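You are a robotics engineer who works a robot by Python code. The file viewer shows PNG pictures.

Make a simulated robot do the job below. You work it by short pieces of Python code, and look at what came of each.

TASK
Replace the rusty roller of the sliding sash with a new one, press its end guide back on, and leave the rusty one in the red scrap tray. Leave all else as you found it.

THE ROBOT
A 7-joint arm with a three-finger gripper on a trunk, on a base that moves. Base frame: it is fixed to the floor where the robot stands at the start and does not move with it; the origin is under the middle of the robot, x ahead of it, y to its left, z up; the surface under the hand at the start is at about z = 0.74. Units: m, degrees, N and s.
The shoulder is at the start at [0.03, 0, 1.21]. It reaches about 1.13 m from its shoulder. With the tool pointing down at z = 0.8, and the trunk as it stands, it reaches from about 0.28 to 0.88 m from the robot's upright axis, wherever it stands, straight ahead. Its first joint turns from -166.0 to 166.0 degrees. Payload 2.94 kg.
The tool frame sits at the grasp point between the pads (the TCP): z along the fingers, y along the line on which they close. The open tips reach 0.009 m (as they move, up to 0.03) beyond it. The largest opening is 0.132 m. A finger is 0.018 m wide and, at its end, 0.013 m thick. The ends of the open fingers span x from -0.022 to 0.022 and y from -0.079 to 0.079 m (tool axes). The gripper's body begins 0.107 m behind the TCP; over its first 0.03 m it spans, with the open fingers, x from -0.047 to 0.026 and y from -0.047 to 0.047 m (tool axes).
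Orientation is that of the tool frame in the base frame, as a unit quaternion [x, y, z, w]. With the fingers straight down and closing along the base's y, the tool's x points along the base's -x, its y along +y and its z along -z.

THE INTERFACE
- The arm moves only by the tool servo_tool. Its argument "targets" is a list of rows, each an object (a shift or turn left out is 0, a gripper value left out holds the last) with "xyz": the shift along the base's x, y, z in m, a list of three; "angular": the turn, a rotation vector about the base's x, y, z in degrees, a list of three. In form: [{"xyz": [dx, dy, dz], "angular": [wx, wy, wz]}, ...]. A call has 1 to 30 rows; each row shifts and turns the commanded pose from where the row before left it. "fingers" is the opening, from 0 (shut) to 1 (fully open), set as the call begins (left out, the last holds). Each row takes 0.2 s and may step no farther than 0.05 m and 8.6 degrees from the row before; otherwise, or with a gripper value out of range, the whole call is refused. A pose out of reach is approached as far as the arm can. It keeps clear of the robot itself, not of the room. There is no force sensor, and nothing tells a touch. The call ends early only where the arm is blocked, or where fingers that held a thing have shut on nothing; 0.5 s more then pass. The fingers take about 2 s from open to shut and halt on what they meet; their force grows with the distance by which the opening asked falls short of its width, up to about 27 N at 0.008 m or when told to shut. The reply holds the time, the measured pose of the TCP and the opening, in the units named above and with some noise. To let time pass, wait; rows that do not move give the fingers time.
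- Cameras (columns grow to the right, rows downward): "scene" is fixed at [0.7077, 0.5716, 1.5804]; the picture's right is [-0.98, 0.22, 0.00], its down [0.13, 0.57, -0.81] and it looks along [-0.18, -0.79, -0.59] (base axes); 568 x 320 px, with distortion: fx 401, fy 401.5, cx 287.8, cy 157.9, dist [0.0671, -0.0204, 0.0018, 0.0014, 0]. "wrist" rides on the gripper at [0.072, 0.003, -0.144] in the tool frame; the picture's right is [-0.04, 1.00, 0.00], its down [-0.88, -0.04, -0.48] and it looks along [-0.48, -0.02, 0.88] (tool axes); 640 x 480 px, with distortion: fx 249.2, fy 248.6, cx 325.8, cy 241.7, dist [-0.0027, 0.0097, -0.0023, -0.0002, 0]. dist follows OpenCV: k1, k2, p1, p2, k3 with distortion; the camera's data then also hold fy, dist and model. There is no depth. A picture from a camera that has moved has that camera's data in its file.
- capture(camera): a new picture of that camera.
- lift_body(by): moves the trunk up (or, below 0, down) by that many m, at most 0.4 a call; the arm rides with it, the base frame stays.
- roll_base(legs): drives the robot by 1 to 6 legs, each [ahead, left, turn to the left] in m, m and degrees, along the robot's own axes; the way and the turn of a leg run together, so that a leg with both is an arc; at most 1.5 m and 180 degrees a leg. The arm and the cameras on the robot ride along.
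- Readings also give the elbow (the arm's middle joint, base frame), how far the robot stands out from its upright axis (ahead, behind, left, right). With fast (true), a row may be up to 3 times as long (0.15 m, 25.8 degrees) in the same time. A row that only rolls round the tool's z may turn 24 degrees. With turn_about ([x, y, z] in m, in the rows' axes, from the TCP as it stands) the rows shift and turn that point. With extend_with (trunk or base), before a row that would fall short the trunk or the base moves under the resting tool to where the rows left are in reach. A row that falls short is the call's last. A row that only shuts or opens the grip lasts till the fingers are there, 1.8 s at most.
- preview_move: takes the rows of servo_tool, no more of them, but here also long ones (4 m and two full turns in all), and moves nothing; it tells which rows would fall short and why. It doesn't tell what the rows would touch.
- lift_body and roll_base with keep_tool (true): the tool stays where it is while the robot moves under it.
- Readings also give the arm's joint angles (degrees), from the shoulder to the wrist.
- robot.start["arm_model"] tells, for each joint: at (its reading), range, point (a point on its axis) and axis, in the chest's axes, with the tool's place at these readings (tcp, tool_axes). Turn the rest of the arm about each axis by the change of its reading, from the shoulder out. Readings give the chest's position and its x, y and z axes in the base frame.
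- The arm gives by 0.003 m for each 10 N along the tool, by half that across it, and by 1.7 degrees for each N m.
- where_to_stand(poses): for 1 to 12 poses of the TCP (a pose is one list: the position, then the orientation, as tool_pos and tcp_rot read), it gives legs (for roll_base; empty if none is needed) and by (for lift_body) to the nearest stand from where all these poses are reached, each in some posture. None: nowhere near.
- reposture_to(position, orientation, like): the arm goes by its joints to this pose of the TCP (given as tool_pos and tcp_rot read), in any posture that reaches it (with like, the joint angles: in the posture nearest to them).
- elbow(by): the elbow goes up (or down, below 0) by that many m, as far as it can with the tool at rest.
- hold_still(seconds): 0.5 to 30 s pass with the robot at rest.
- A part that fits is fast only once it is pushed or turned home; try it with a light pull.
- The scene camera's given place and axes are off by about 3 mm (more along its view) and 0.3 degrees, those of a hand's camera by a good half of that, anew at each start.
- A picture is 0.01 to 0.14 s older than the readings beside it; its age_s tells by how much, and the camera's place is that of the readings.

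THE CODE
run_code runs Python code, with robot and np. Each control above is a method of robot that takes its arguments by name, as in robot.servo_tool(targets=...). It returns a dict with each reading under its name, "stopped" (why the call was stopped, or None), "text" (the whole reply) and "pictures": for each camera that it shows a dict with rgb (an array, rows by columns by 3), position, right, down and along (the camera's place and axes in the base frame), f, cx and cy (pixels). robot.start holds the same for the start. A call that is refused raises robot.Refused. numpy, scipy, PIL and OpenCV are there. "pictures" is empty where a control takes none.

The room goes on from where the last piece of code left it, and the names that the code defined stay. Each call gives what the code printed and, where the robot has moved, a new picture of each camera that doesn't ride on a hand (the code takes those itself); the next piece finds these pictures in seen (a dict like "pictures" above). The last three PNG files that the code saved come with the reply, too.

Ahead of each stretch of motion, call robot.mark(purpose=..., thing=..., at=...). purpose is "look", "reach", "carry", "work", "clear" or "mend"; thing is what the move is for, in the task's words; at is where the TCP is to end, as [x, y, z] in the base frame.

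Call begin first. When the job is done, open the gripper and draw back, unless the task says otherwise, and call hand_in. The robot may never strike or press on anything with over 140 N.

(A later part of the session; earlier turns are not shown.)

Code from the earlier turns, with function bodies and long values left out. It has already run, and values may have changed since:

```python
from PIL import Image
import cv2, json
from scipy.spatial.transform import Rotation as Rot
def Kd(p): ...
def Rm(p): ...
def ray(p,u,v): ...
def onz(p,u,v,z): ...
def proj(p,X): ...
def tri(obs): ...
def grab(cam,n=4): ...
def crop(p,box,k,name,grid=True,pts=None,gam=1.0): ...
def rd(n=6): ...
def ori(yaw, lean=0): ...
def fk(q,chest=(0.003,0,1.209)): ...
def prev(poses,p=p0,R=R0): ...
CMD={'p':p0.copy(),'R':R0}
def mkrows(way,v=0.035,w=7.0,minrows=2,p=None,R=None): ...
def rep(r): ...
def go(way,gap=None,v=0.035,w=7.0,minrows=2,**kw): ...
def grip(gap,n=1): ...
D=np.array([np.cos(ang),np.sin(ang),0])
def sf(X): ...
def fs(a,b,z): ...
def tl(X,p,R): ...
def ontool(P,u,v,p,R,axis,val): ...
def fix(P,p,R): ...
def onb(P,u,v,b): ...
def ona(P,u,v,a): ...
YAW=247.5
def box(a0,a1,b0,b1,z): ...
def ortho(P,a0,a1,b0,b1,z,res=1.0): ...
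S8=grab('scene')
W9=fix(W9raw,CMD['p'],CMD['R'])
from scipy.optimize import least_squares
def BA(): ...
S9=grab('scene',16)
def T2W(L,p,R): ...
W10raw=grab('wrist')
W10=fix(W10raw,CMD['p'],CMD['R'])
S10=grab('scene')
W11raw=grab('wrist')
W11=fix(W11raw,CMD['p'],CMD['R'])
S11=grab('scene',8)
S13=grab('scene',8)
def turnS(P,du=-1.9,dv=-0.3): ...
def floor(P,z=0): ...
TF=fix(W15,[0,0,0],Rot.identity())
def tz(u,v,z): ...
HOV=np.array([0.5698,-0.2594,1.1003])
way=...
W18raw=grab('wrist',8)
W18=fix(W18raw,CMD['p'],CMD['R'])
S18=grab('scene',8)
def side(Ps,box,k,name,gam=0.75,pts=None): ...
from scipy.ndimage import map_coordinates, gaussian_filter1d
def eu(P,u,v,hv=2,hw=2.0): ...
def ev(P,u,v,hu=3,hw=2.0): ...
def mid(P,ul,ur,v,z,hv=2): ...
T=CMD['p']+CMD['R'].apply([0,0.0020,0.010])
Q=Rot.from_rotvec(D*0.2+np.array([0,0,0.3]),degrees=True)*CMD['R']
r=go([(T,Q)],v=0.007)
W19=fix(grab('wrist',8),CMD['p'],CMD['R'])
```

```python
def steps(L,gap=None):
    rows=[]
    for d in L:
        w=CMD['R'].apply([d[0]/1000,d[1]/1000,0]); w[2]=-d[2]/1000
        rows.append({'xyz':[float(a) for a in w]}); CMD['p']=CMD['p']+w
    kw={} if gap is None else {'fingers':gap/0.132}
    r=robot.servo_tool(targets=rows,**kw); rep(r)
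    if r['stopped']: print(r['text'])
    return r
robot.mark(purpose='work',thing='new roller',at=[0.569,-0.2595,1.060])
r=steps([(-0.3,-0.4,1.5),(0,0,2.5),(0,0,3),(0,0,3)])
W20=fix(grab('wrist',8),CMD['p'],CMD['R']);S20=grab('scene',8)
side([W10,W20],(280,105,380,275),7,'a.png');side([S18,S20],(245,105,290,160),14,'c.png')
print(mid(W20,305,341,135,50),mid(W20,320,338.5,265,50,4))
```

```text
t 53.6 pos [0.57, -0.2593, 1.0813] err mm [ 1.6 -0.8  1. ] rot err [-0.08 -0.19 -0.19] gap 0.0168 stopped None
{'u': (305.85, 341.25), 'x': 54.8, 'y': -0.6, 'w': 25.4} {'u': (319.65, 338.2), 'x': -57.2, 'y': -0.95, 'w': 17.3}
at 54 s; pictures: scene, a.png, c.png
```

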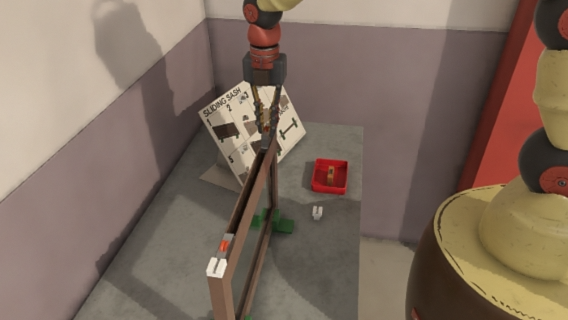

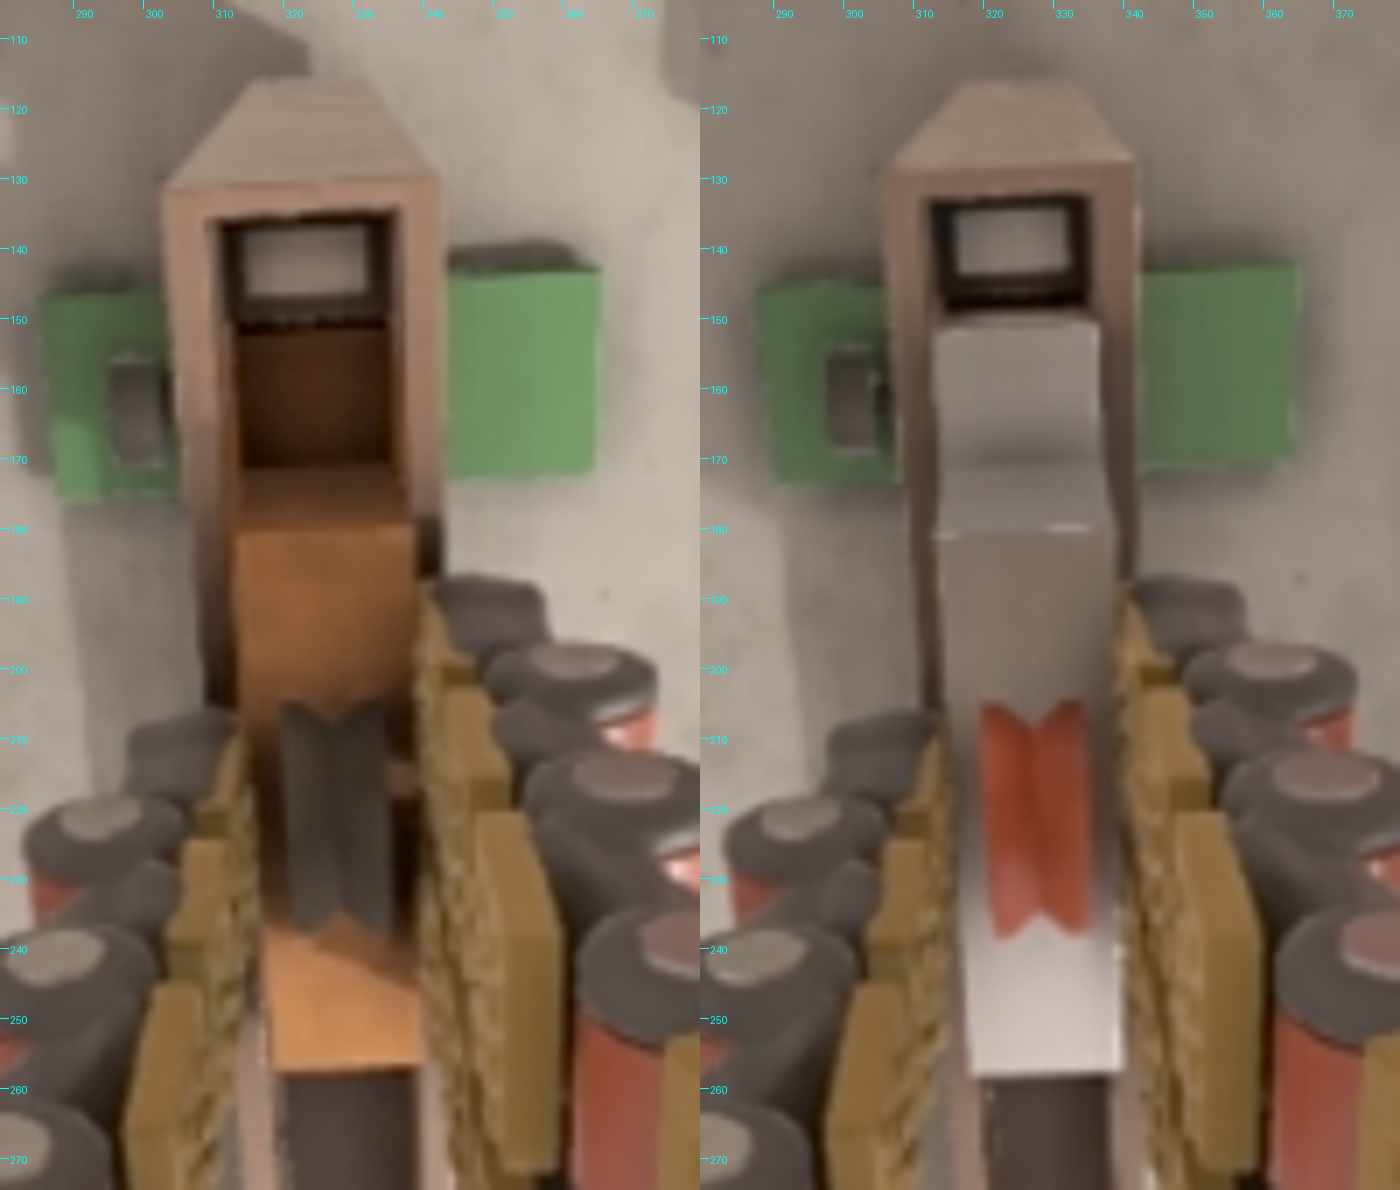

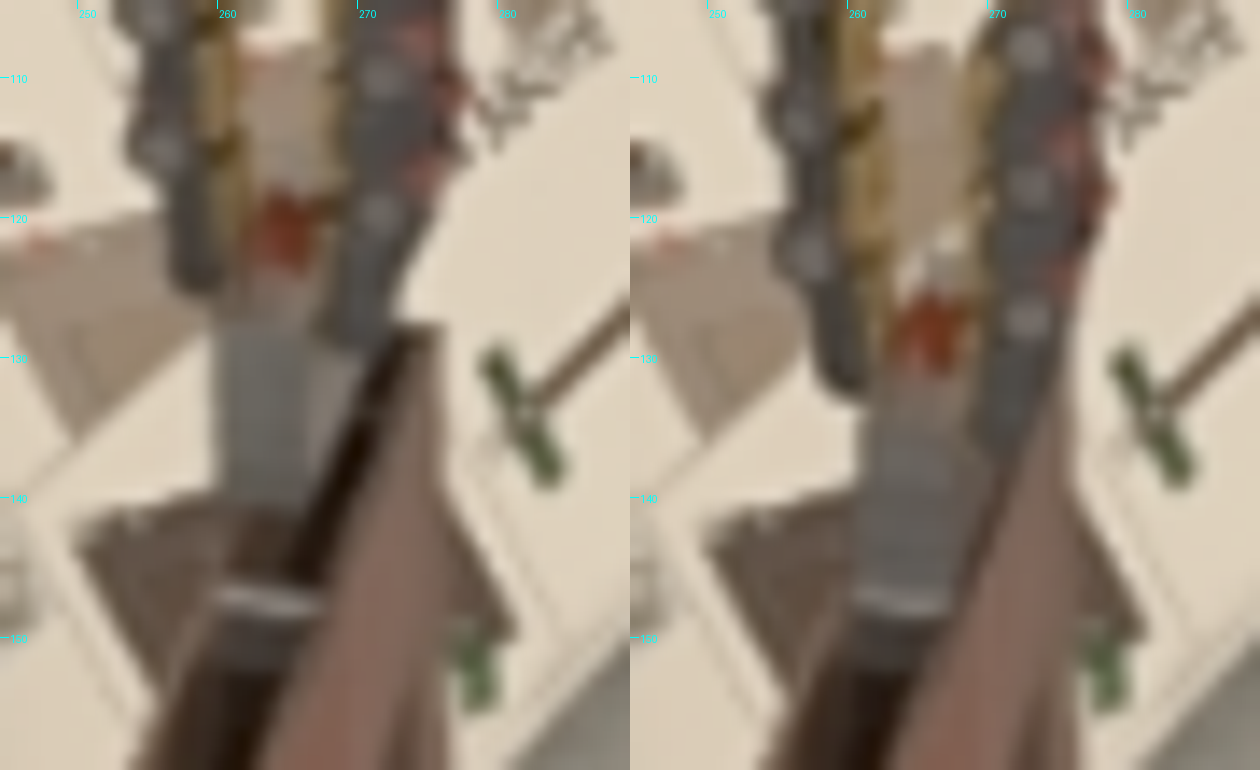

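```python
r=steps([(0,0,2),(0,0,3.5),(0,0,3.5),(0,0,3.5),(0,0,3),(0,0,2.5),(0,0,2),(0,0,1)])
W21=fix(grab('wrist',8),CMD['p'],CMD['R']);S21=grab('scene',8)
side([W10,W21],(280,105,380,275),7,'a.png');side([S10,S21],(245,105,290,160),14,'c.png')
print(mid(W21,303,343,137,29.5),robot.capture(camera='wrist')['pictures']['wrist']['position'],W10raw['position'])
```

```text
t 55.6 pos [0.5687, -0.2589, 1.0597] err mm [ 0.3 -0.4  0.4] rot err [-0.2  -0.41 -0.03] gap 0.0168 stopped None
{'u': (302.6, 343.5), 'x': 55.5, 'y': -0.75, 'w': 26.3} [ 0.5372 -0.3266  1.2038] [ 0.5382 -0.3257  1.2032]
at 56 s; pictures: scene, a.png, c.png
```

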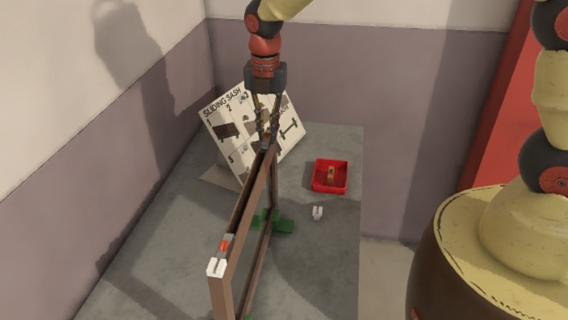

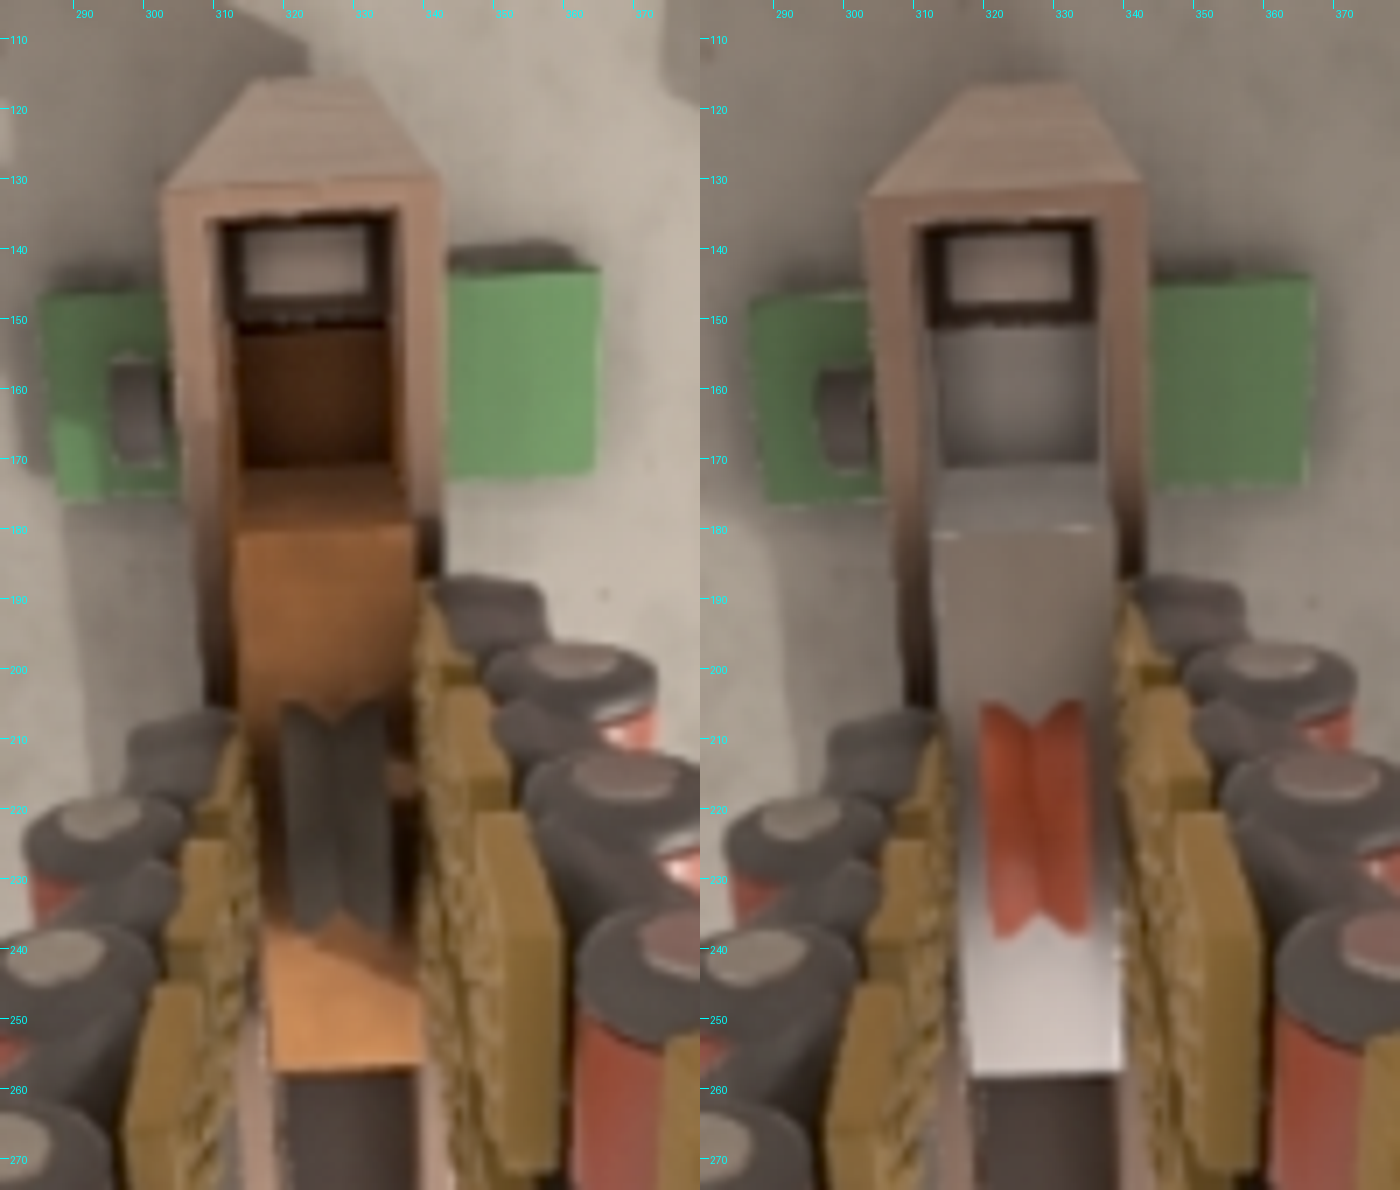

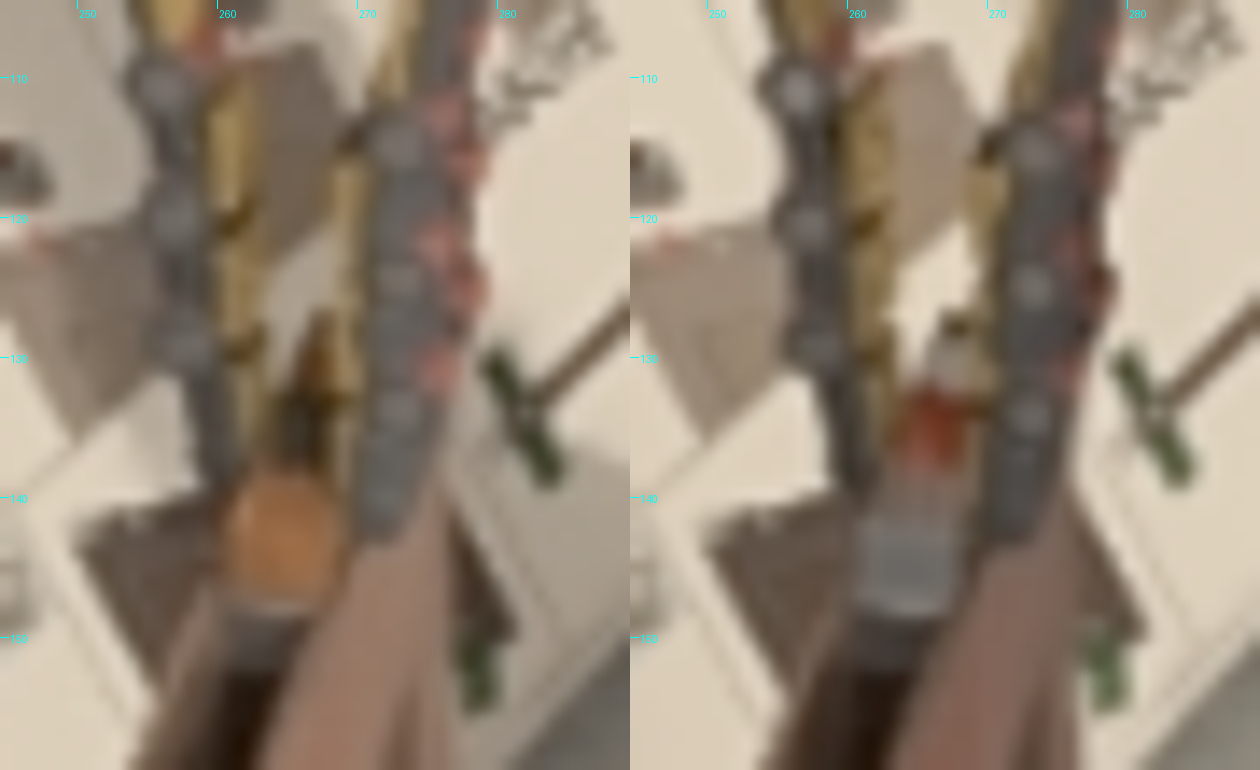

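```python
def shift(A,B,box):
    x0,y0,x1,y1=box; a=cv2.cvtColor(A['rgb'],cv2.COLOR_RGB2GRAY).astype(float); b=cv2.cvtColor(B['rgb'],cv2.COLOR_RGB2GRAY).astype(float)
    a=cv2.GaussianBlur(a,(0,0),0.8);b=cv2.GaussianBlur(b,(0,0),0.8)[y0-8:y1+8,x0-8:x1+8]
    Y,X=np.mgrid[8:y1-y0+8,8:x1-x0+8]; t=a[y0:y1,x0:x1]; t=(t-t.mean())/t.std()
    def f(s):
        c=map_coordinates(b,[Y+s[1],X+s[0]],order=3); return ((c-c.mean())/c.std()-t).ravel()
    return np.round(least_squares(f,[0.01,0.01],diff_step=1e-3).x,2)
robot.mark(purpose='work',thing='new roller',at=[0.569,-0.259,1.059])
r=steps([(0,0,2),(0,0,2),(0,0,2),(0,0,1.5),(0,0,0)])
W22=fix(grab('wrist',8),CMD['p'],CMD['R']);S22=grab('scene',8)
HB=(240,45,292,135)
print('scene hand',shift(S21,S22,HB),'(20->21)',shift(S20,S21,(240,45,292,100)),'roller in grip',shift(W21,W22,(316,198,338,244)))
side([W21,W22],(280,105,380,275),7,'a.png');side([S21,S22],(245,105,290,160),14,'c.png')
```

```text
t 56.7 pos [0.5688, -0.2599, 1.0591] err mm [ 0.4 -1.4  7.3] rot err [-0.11 -0.34 -0.19] gap 0.0168 stopped None
scene hand [-0.01  0.23] (20->21) [0.94 7.81] roller in grip [ 0.03 -0.01]
at 57 s; pictures: scene, a.png, c.png
```

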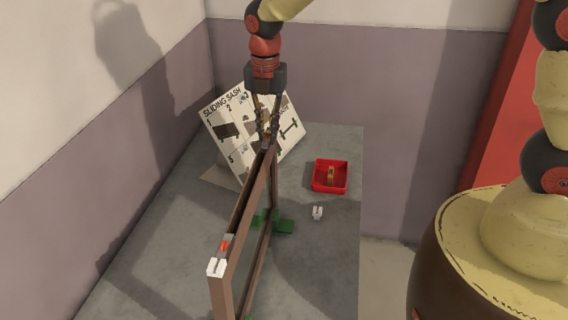

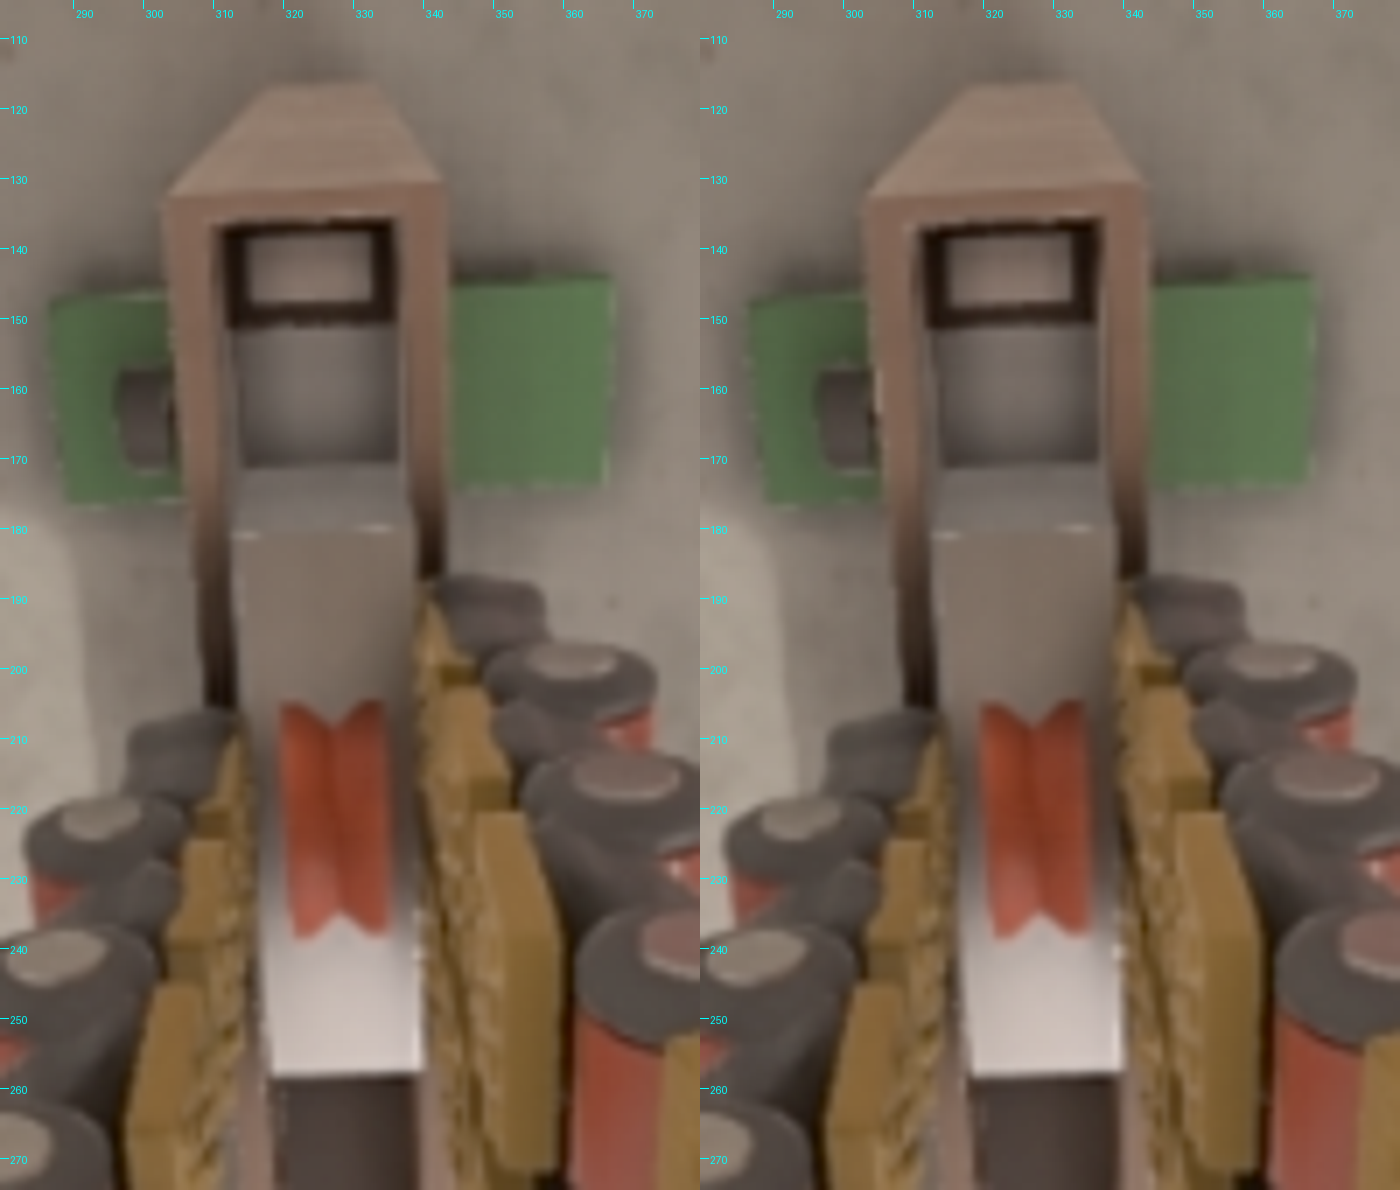

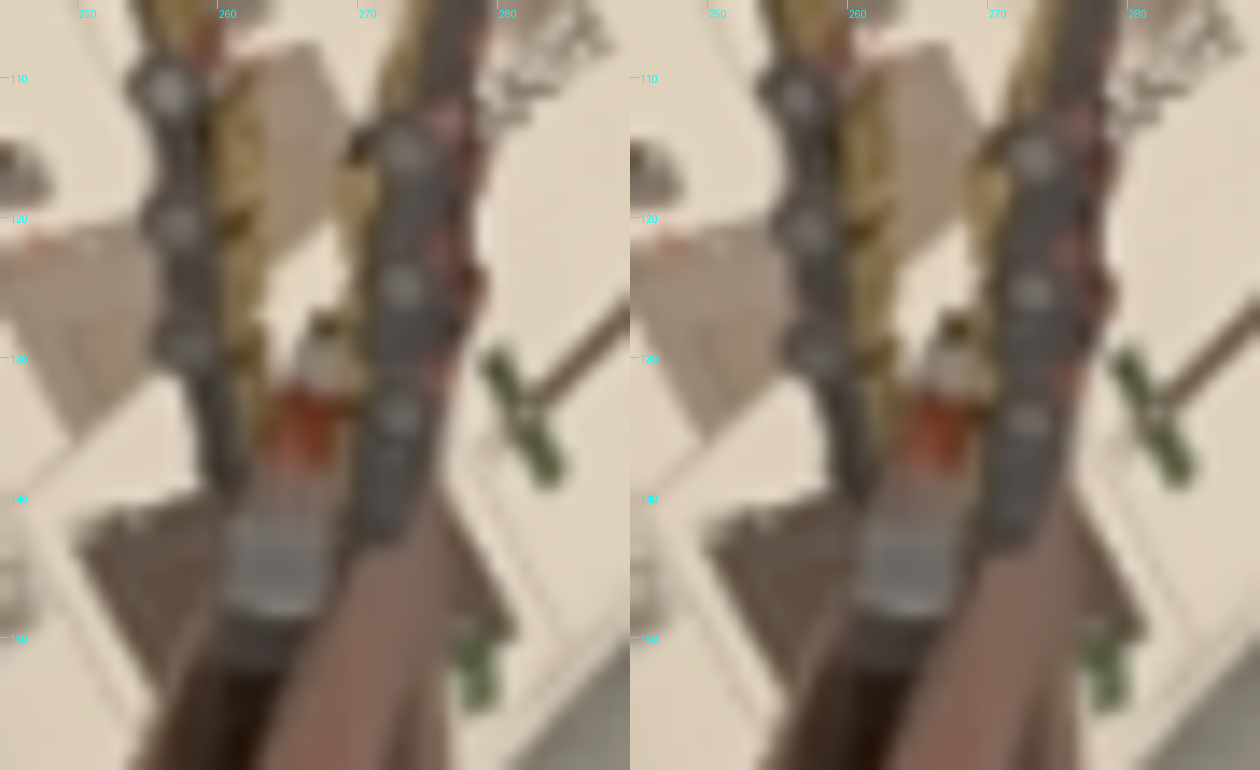

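```python
r=steps([(0,0,-3),(0,0,-3),(0,0,-1.7),(0,0,-1.0),(0,0,0)])
W23=fix(grab('wrist',8),CMD['p'],CMD['R']);S23=grab('scene',8)
print('scene hand',shift(S22,S23,HB),'roller scene',shift(S22,S23,(261,131,269,146)),'roller in grip',shift(W22,W23,(316,198,338,244)),'rail',shift(W22,W23,(300,122,348,148)),shift(W21,W22,(300,122,348,148)))
side([W22,W23],(280,105,380,275),5,'a.png')
```

```text
t 57.8 pos [0.5687, -0.2599, 1.0593] err mm [ 0.3 -1.4 -1.2] rot err [-0.04 -0.44 -0.03] gap 0.0168 stopped None
scene hand [ 0.07 -0.09] roller scene [ 0.04 -0.09] roller in grip [-0.03  0.01] rail [-0.08  0.06] [0.18 0.15]
at 58 s; pictures: scene, a.png
```

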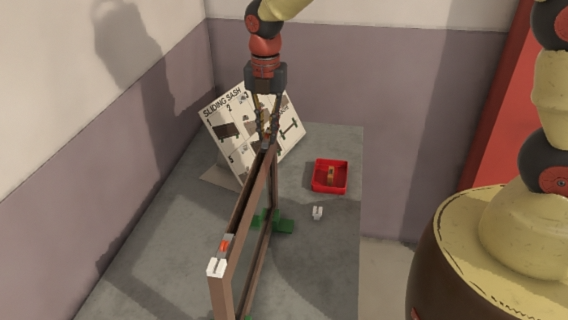

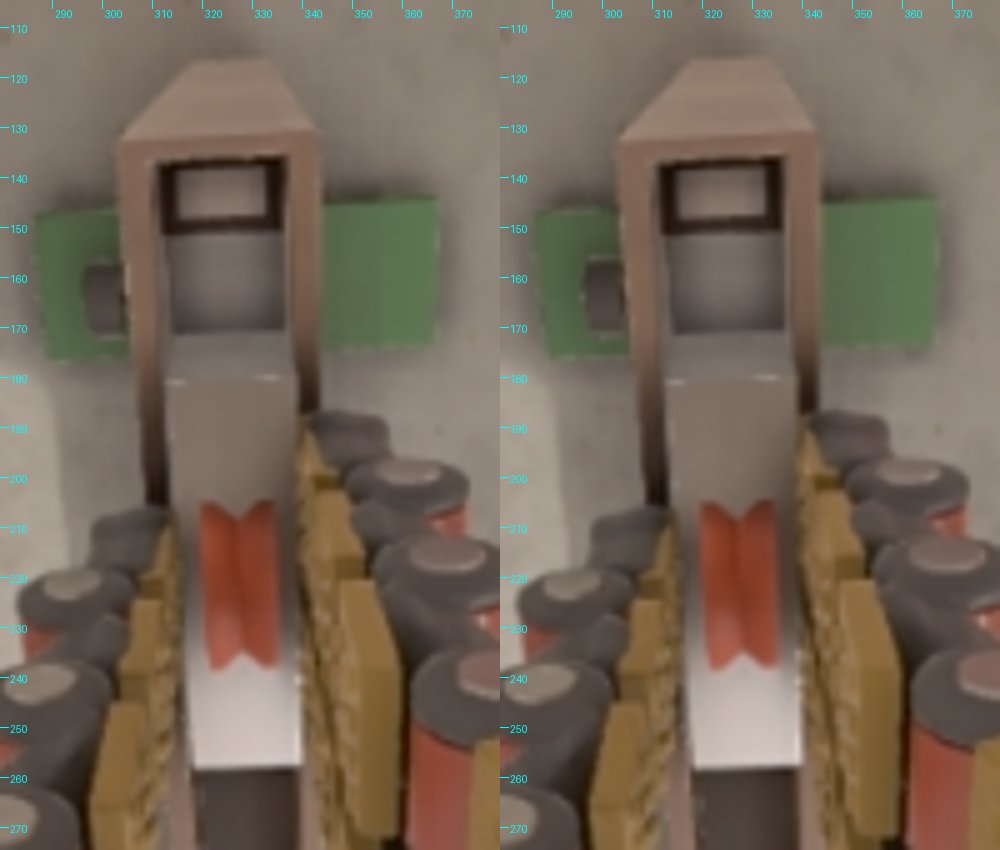

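```python
robot.mark(purpose='clear',thing='new roller',at=list(map(float,CMD['p'])))
r=grip(0.045)
W24=fix(grab('wrist',8),CMD['p'],CMD['R']);S24=grab('scene',8)
print('hand body',shift(S23,S24,(243,20,290,85)),shift(S22,S23,(243,20,290,85)),'rail',shift(W23,W24,(300,122,348,148)))
side([W9,W24],(280,105,380,275),7,'a.png');side([S9,S24],(245,105,290,160),14,'c.png')
```

```text
t 59.0 pos [0.5688, -0.2604, 1.0584] err mm [ 0.4 -1.9 -2.1] rot err [-0.04 -0.03 -0.03] gap 0.045 stopped None
hand body [-0.61 -0.34] [ 0.15 -0.21] rail [-1.35 -0.09]
at 59 s; pictures: scene, a.png, c.png
```

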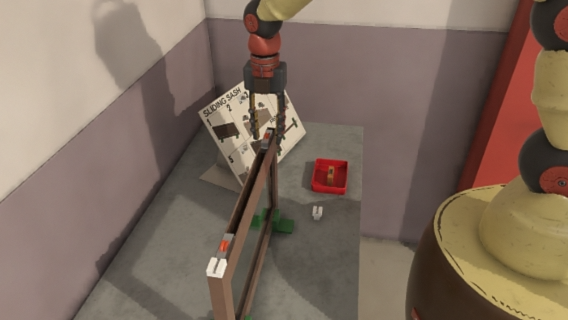

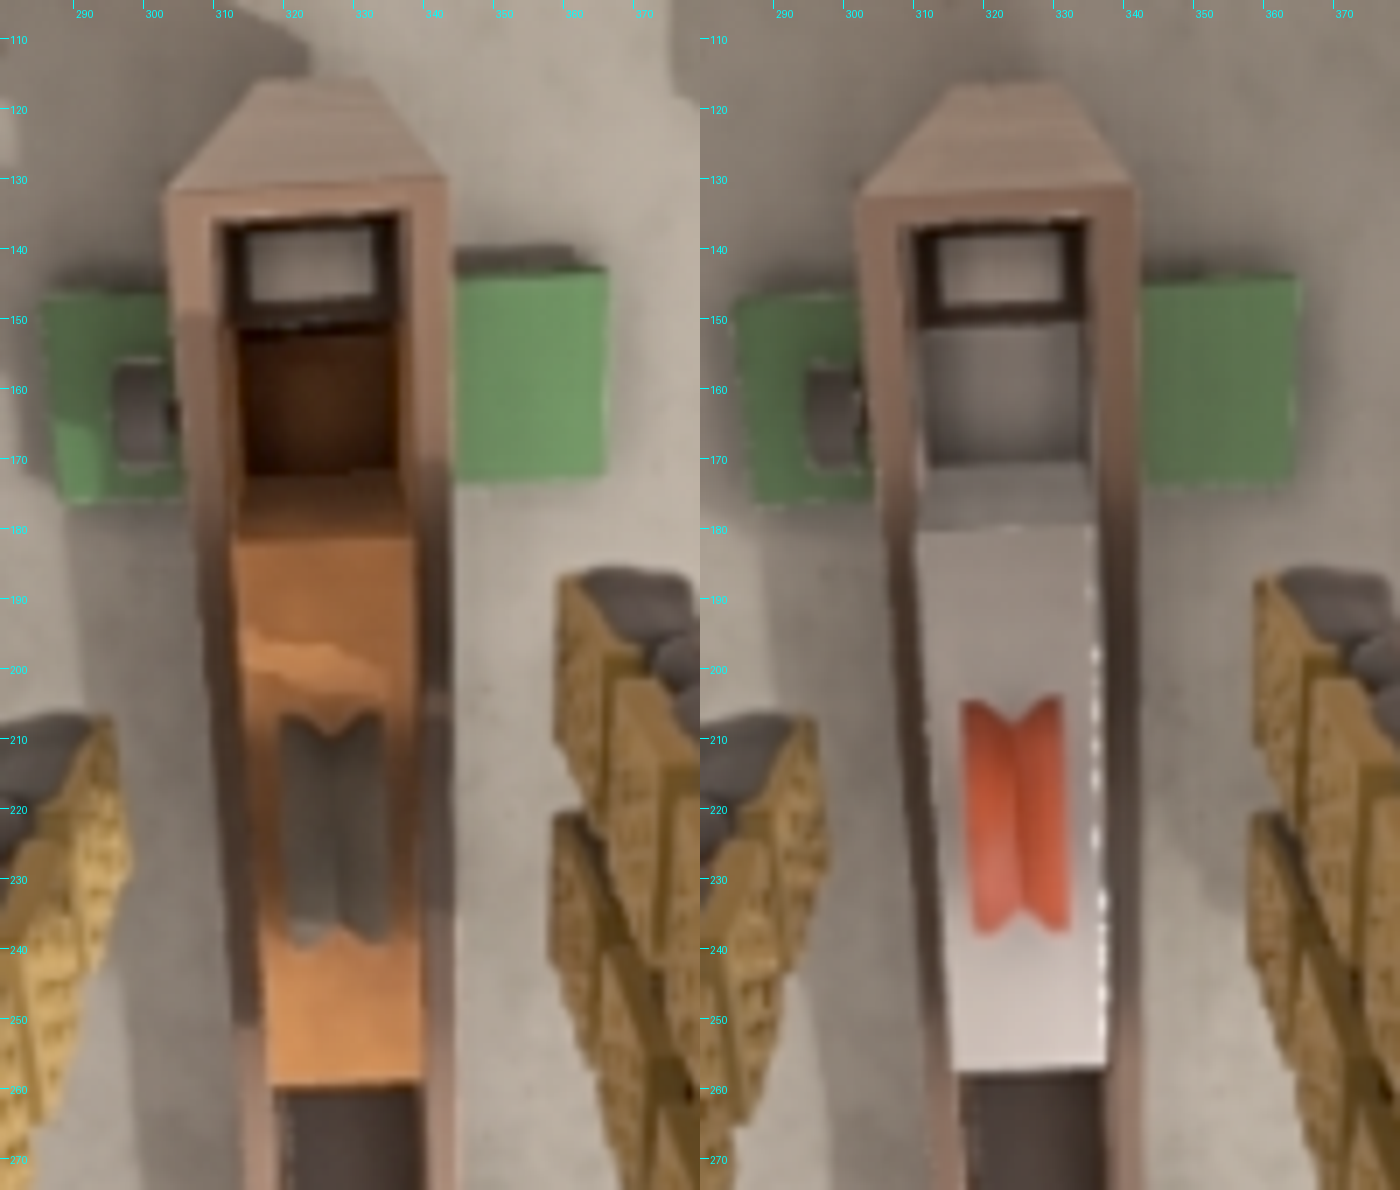

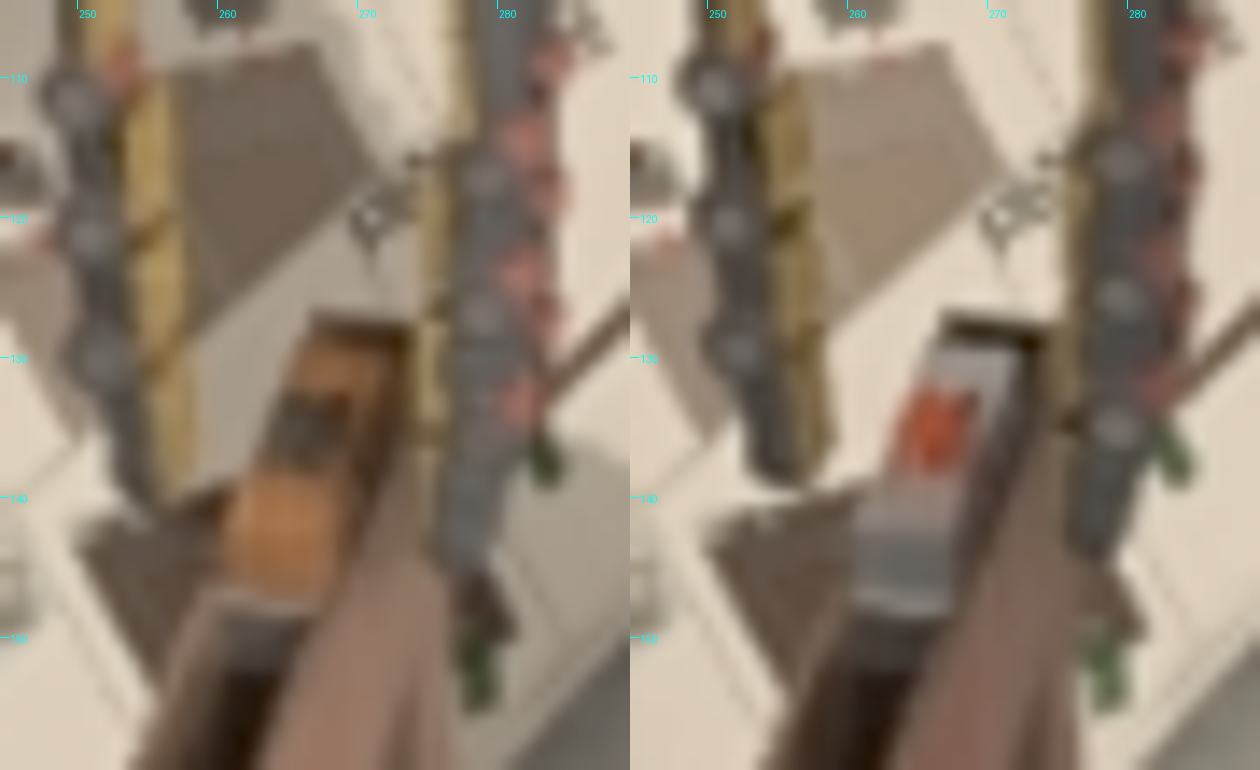

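```python
for n,(A,B) in {'21-22':(S21,S22),'22-23':(S22,S23),'23-24':(S23,S24),'10-24':(S10,S24),'9-10':(S9,S10),'21-24':(S21,S24)}.items():
    print(n,'body',shift(A,B,(242,48,290,84)),'ball',shift(A,B,(244,10,284,56)),'wheel',shift(A,B,(263,131,268,140)),'end',shift(A,B,(261,139,267,146)))
def pose_delta(A,B,boxes):
    # small camera motion from patches at known places
    X=np.array([b[1] for b in boxes],float)/1000; uv=proj(TF,X); d=np.array([shift(A,B,b[0]) for b in boxes])
    def f(x): return (proj(fix(TF,x[:3]/1000,Rot.from_rotvec(x[3:],degrees=True)),X)-uv-d).ravel()
    s=least_squares(f,np.zeros(6),diff_step=None,loss='soft_l1',f_scale=0.1); return np.round(s.x,2),np.round(np.abs(s.fun).mean(),2)
def bx(u,v,z,h=10): return ((u-h,v-h,u+h,v+h),tz(u,v,z))
crop(W24,(0,0,640,480),2,'a.png',gam=0.8)
```

```text
21-22 body [0.04 0.38] ball [-0.01  0.47] wheel [0.04 0.23] end [0.01 0.33]
22-23 body [ 0.11 -0.16] ball [ 0.22 -0.23] wheel [ 0.03 -0.11] end [-0.04  0.12]
23-24 body [-0.41 -0.33] ball [-0.93 -0.38] wheel [2.14 0.3 ] end [-3.13  3.2 ]
10-24 body [0.88 0.52] ball [-0.21  1.28] wheel [0.43 1.16] end [-2.44  3.21]
9-10 body [-0.03 -1.63] ball [-0.07 -1.82] wheel [ 0.15 -0.56] end [0.76 2.22]
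21-24 body [-0.26 -0.12] ball [-0.71 -0.13] wheel [2.15 0.46] end [-3.08  3.25]
at 59 s; pictures: a.png
```

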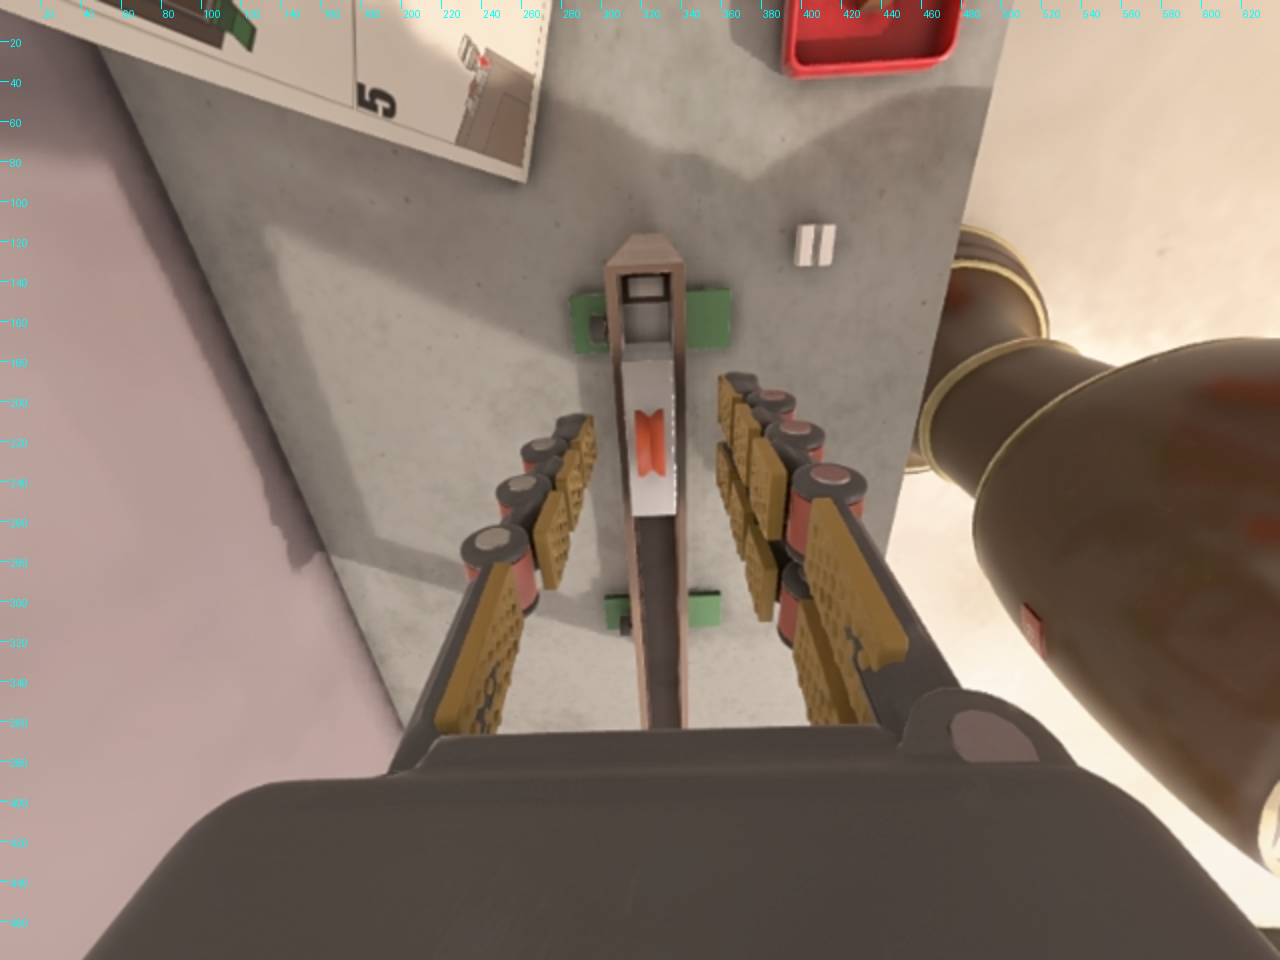

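```python
S24=grab('scene',16)
vs=np.arange(124,154); us=270.7+(vs-127)*(263.3-270.7)/(147-127)
for v,u in zip(vs,us):
    u=u if (v<129 or v>146) else (269.2+(v-129)*(264.2-269.2)/13 if v<=142 else 264.2)
    print(v,[np.round([map_coordinates(P['rgb'][...,c].astype(float),[[v]*3,[u-1,u,u+1]],order=1).mean() for c in range(3)]).astype(int).tolist() for P in (S8,S24,S13)])
crop(S8,(252,120,282,156),24,'a.png',gam=0.8);crop(S24,(252,120,282,156),24,'b.png',gam=0.8)
B=[bx(322,134,27,12),bx(361,146,307,7),bx(361,171,307,6),bx(289,150,307,7),bx(262,88,315,8),bx(188,51,240,10),bx(407,122,290,13),bx(398,33,290,8),bx(466,30,290,8),bx(355,303,307,8),bx(306,304,307,6)]
print([shift(W9,W24,b[0]) for b in B])
x,e=pose_delta(W9,W24,B);print(x,e)
C=fix(TF,x[:3]/1000,Rot.from_rotvec(x[3:],degrees=True))
for n,(u,v,z,u2,v2) in dict(tab=(324,151.5,43,322,151),junc=(325,172,43,323,170.7),near=(325.5,181.5,17,323.5,179.8),far=(328.6,259.1,17,326.5,257.3)).items():
    a=ev(W9,u,v,5,1.2);b=ev(W24,u2,v2,5,1.2);print(n,a,b,proj(C,tz(u,a,z)/1000))
```

```text
124 [[144, 129, 111], [206, 189, 164], [144, 130, 113]]
125 [[144, 130, 112], [208, 192, 167], [146, 132, 115]]
126 [[145, 129, 113], [208, 193, 171], [147, 132, 115]]
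127 [[112, 95, 80], [137, 124, 107], [120, 104, 89]]
128 [[60, 40, 26], [43, 33, 22], [59, 44, 31]]
129 [[70, 42, 24], [61, 53, 44], [53, 37, 26]]
130 [[104, 66, 41], [125, 117, 108], [56, 41, 30]]
131 [[118, 75, 45], [132, 120, 110], [59, 43, 33]]
132 [[109, 72, 44], [133, 108, 96], [63, 46, 36]]
133 [[76, 49, 30], [114, 68, 54], [60, 43, 32]]
134 [[58, 40, 27], [116, 53, 36], [60, 44, 32]]
135 [[55, 42, 32], [126, 54, 34], [60, 44, 32]]
136 [[56, 42, 31], [123, 52, 33], [59, 43, 32]]
137 [[59, 41, 28], [118, 54, 37], [58, 42, 31]]
138 [[80, 52, 32], [120, 71, 57], [60, 44, 32]]
139 [[118, 77, 49], [125, 93, 81], [59, 43, 32]]
140 [[133, 84, 49], [121, 98, 88], [58, 42, 31]]
141 [[141, 88, 49], [117, 101, 91], [57, 41, 30]]
142 [[144, 91, 51], [108, 96, 89], [58, 42, 31]]
143 [[136, 84, 46], [88, 80, 75], [54, 39, 29]]
144 [[129, 78, 43], [78, 73, 69], [49, 36, 26]]
145 [[125, 77, 45], [76, 72, 68], [44, 31, 23]]
146 [[118, 77, 49], [79, 75, 70], [64, 52, 44]]
147 [[116, 86, 67], [99, 94, 88], [130, 119, 110]]
148 [[103, 84, 71], [87, 81, 75], [114, 105, 97]]
149 [[68, 56, 48], [49, 43, 37], [67, 58, 51]]
150 [[61, 51, 44], [43, 37, 32], [59, 51, 44]]
151 [[56, 47, 41], [45, 38, 33], [57, 48, 41]]
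152 [[50, 39, 33], [39, 31, 26], [50, 40, 33]]
153 [[36, 25, 18], [28, 19, 14], [36, 26, 18]]
[array([-1.64,  0.26]), array([-1.85,  0.92]), array([-1.05,  0.36]), array([-1.04,  1.01]), array([-0.66,  0.79]), array([0.04, 0.84]), array([-1.89,  1.06]), array([-1.07,  2.75]), array([-3.79,  3.42]), array([-1.81, -0.05]), array([-1.43, -0.14])]
[ 0.31  1.28 -3.22 -0.21  0.2  -0.29] 0.21
tab 151.0 151.15 [[322.3269 151.0806]]
junc 172.55 170.9 [[323.3646 172.1804]]
near 181.55 179.6 [[323.6351 180.8929]]
far 259.45 257.4 [[326.6648 257.7381]]
at 59 s; pictures: a.png, b.png
```

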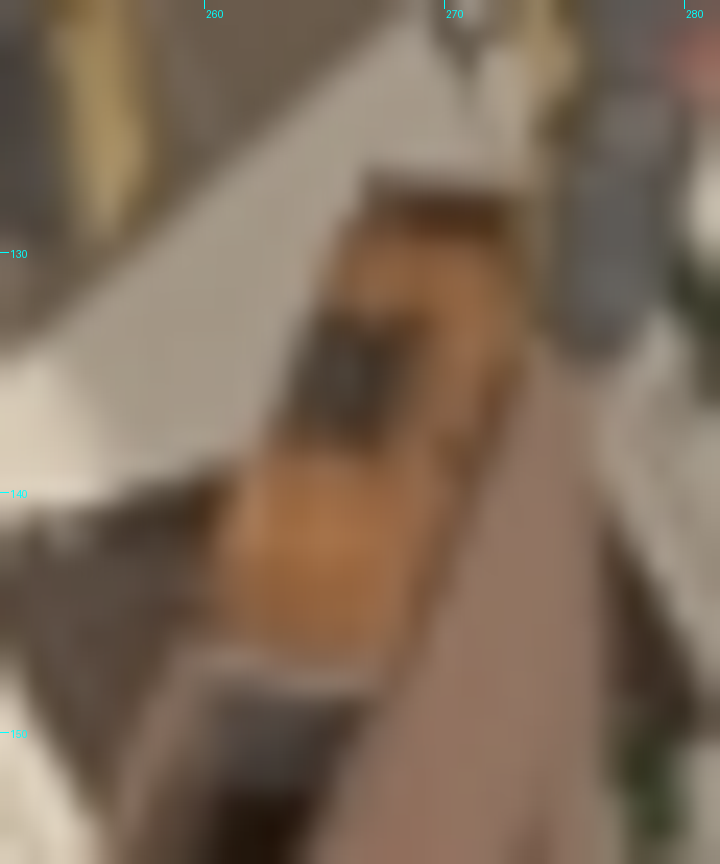

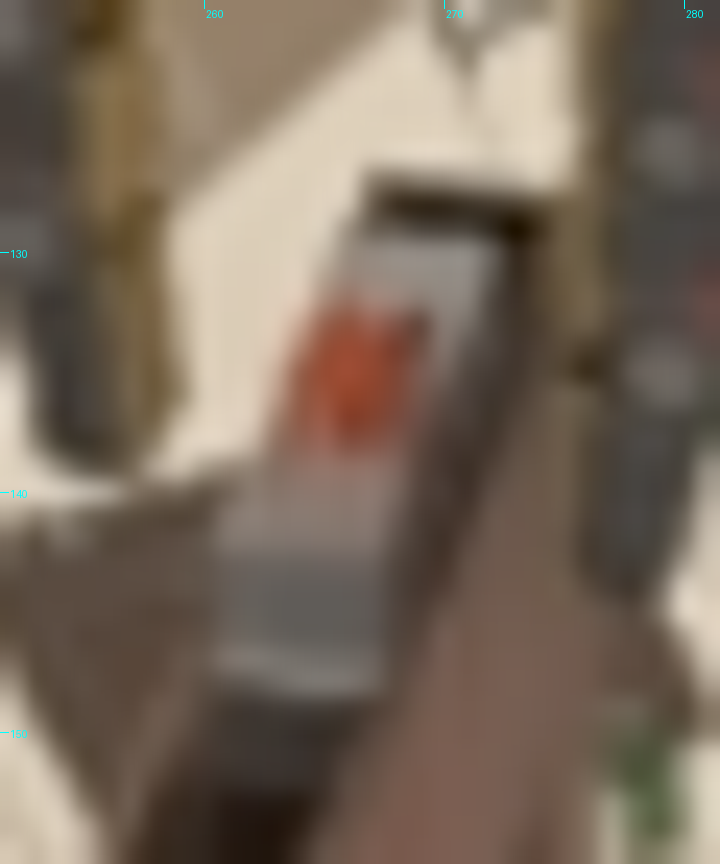

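```python
robot.mark(purpose='work',thing='new roller',at=list(map(float,CMD['p']+[0,0,0.002])))
r=steps([(0,-0.8,0),(0,0,0),(0,0,0),(0,0,0)],gap=0.0)
W25=fix(grab('wrist',8),CMD['p'],CMD['R']);S25=grab('scene',8)
if abs(r['finger_gap']-0.0168)<0.002:
    r=steps([(0,0,-1.1),(0,0,-1.1),(0,0,0)])
    W26=fix(grab('wrist',8),CMD['p'],CMD['R']);S26=grab('scene',8)
    for n,(A,B_) in {'24-25':(S24,S25),'25-26':(S25,S26),'23-26':(S23,S26)}.items():
        print(n,'body',shift(A,B_,(242,48,290,84)),'wheel',shift(A,B_,(263,131,268,140)))
    print(pose_delta(W25,W26,B[:-2]),'in grip',shift(W25,W26,(316,198,338,244)))
    side([W25,W26],(280,105,380,275),6,'a.png')
```

```text
t 61.0 pos [0.5696, -0.2597, 1.0603] err mm [ 0.4 -0.9 -0.2] rot err [ 0.02 -0.12 -0.03] gap 0.0168 stopped None
t 61.8 pos [0.57, -0.2601, 1.0623] err mm [ 0.8 -1.3 -0.4] rot err [ 0.12 -0.06 -0.03] gap 0.0168 stopped None
24-25 body [-0.04 -0.01] wheel [ 3.13 -7.  ]
25-26 body [-0.31 -0.89] wheel [-0.09 -0.46]
23-26 body [-0.76 -1.25] wheel [-0.08 -0.65]
(array([-0.44, -0.03, -2.3 , -0.11, -0.02,  0.01]), np.float64(0.18)) in grip [-0.   -0.01]
at 62 s; pictures: scene, a.png
```

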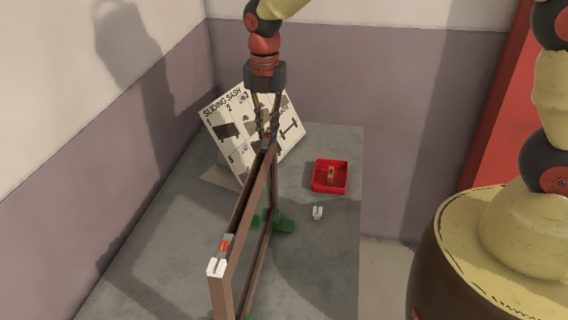

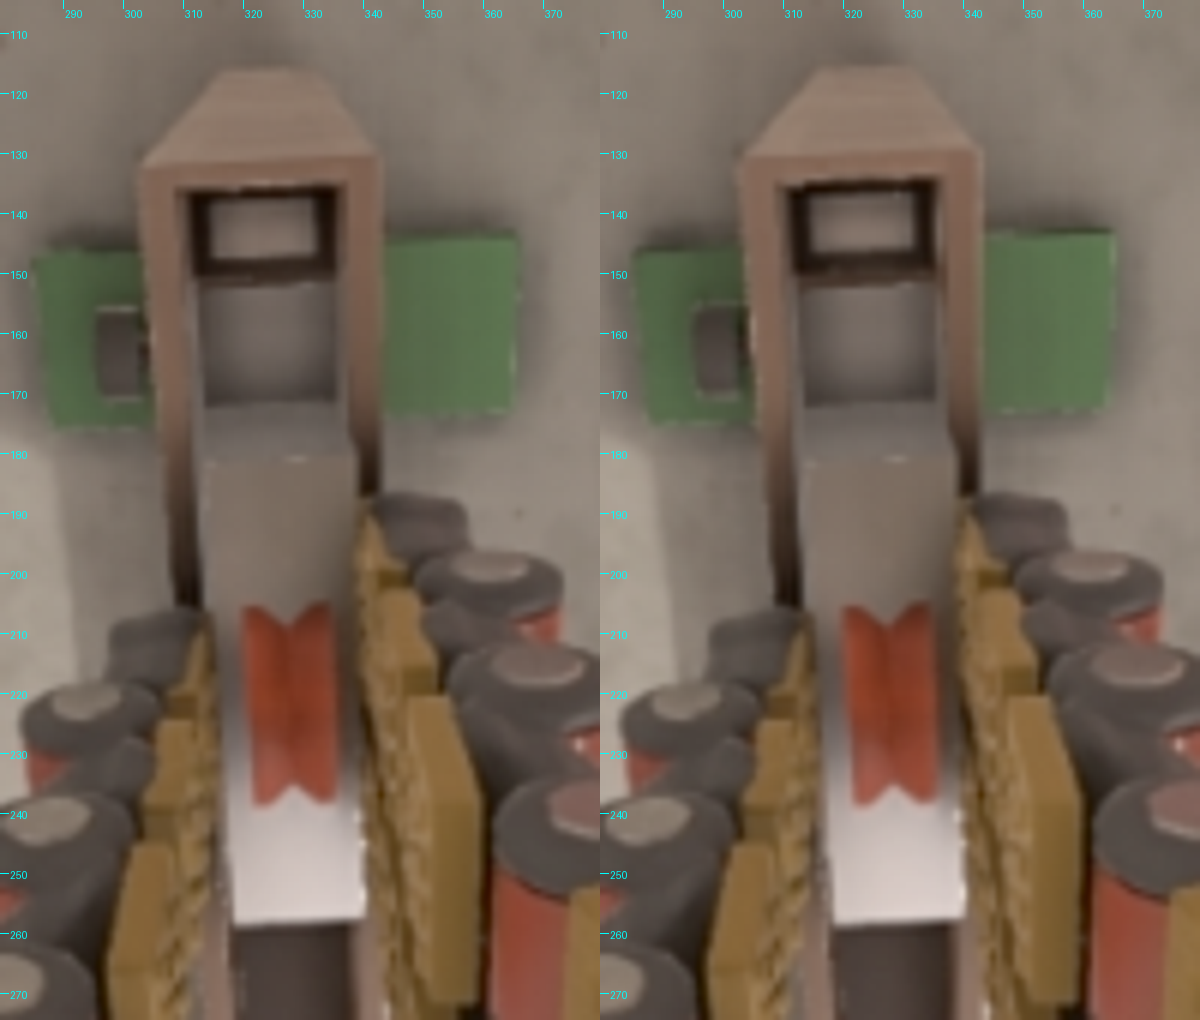

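```python
robot.mark(purpose='work',thing='new roller',at=list(map(float,CMD['p']+[0,0,0.03])))
r=steps([(0,0,-3),(0,0,-6),(0,0,-8),(0,0,-8),(0,0,-5)])
W27=fix(grab('wrist',8),CMD['p'],CMD['R']);S27=grab('scene',8)
side([W19,W27],(280,105,380,275),7,'a.png')
print(mid(W27,306,340.5,135,62),mid(W27,307,341,148,62),mid(W27,320.5,338,265,62,4),mid(W27,325.5,340.3,345,62,8))
print('roller',mid(W27,313.5,336.5,158,46),mid(W27,318,339.5,252,20))
for P,z in ((W19,60),(W27,62)):
    v0=ev(P,324,131.3,5,1.2);v2=ev(P,328,257.5);print(v0,v2,tz(325,v0,z),tz(328,v2,19.5))
```

```text
t 63.2 pos [0.5689, -0.2597, 1.0927] err mm [-0.3 -0.9  0. ] rot err [ 0.02 -0.12  0.07] gap 0.0168 stopped None
{'u': (305.55, 340.4), 'x': 53.8, 'y': -1.15, 'w': 26.5} {'u': (306.45, 340.65), 'x': 44.4, 'y': -1.15, 'w': 26.7} {'u': (319.55, 336.6), 'x': -65.2, 'y': -1.9, 'w': 16.8} {'u': (324.8, 339.0), 'x': -182.2, 'y': -1.8, 'w': 17.2}
roller {'u': (312.4, 335.8), 'x': 39.6, 'y': -0.85, 'w': 17.1} {'u': (318.2, 340.5), 'x': -25.2, 'y': 0.25, 'w': 17.1}
132.15 257.85 [55.8  0.5 60. ] [-30.1  -1.   19.5]
131.5 258.2 [56.1  0.5 62. ] [-30.5  -1.   19.5]
at 63 s; pictures: scene, a.png
```

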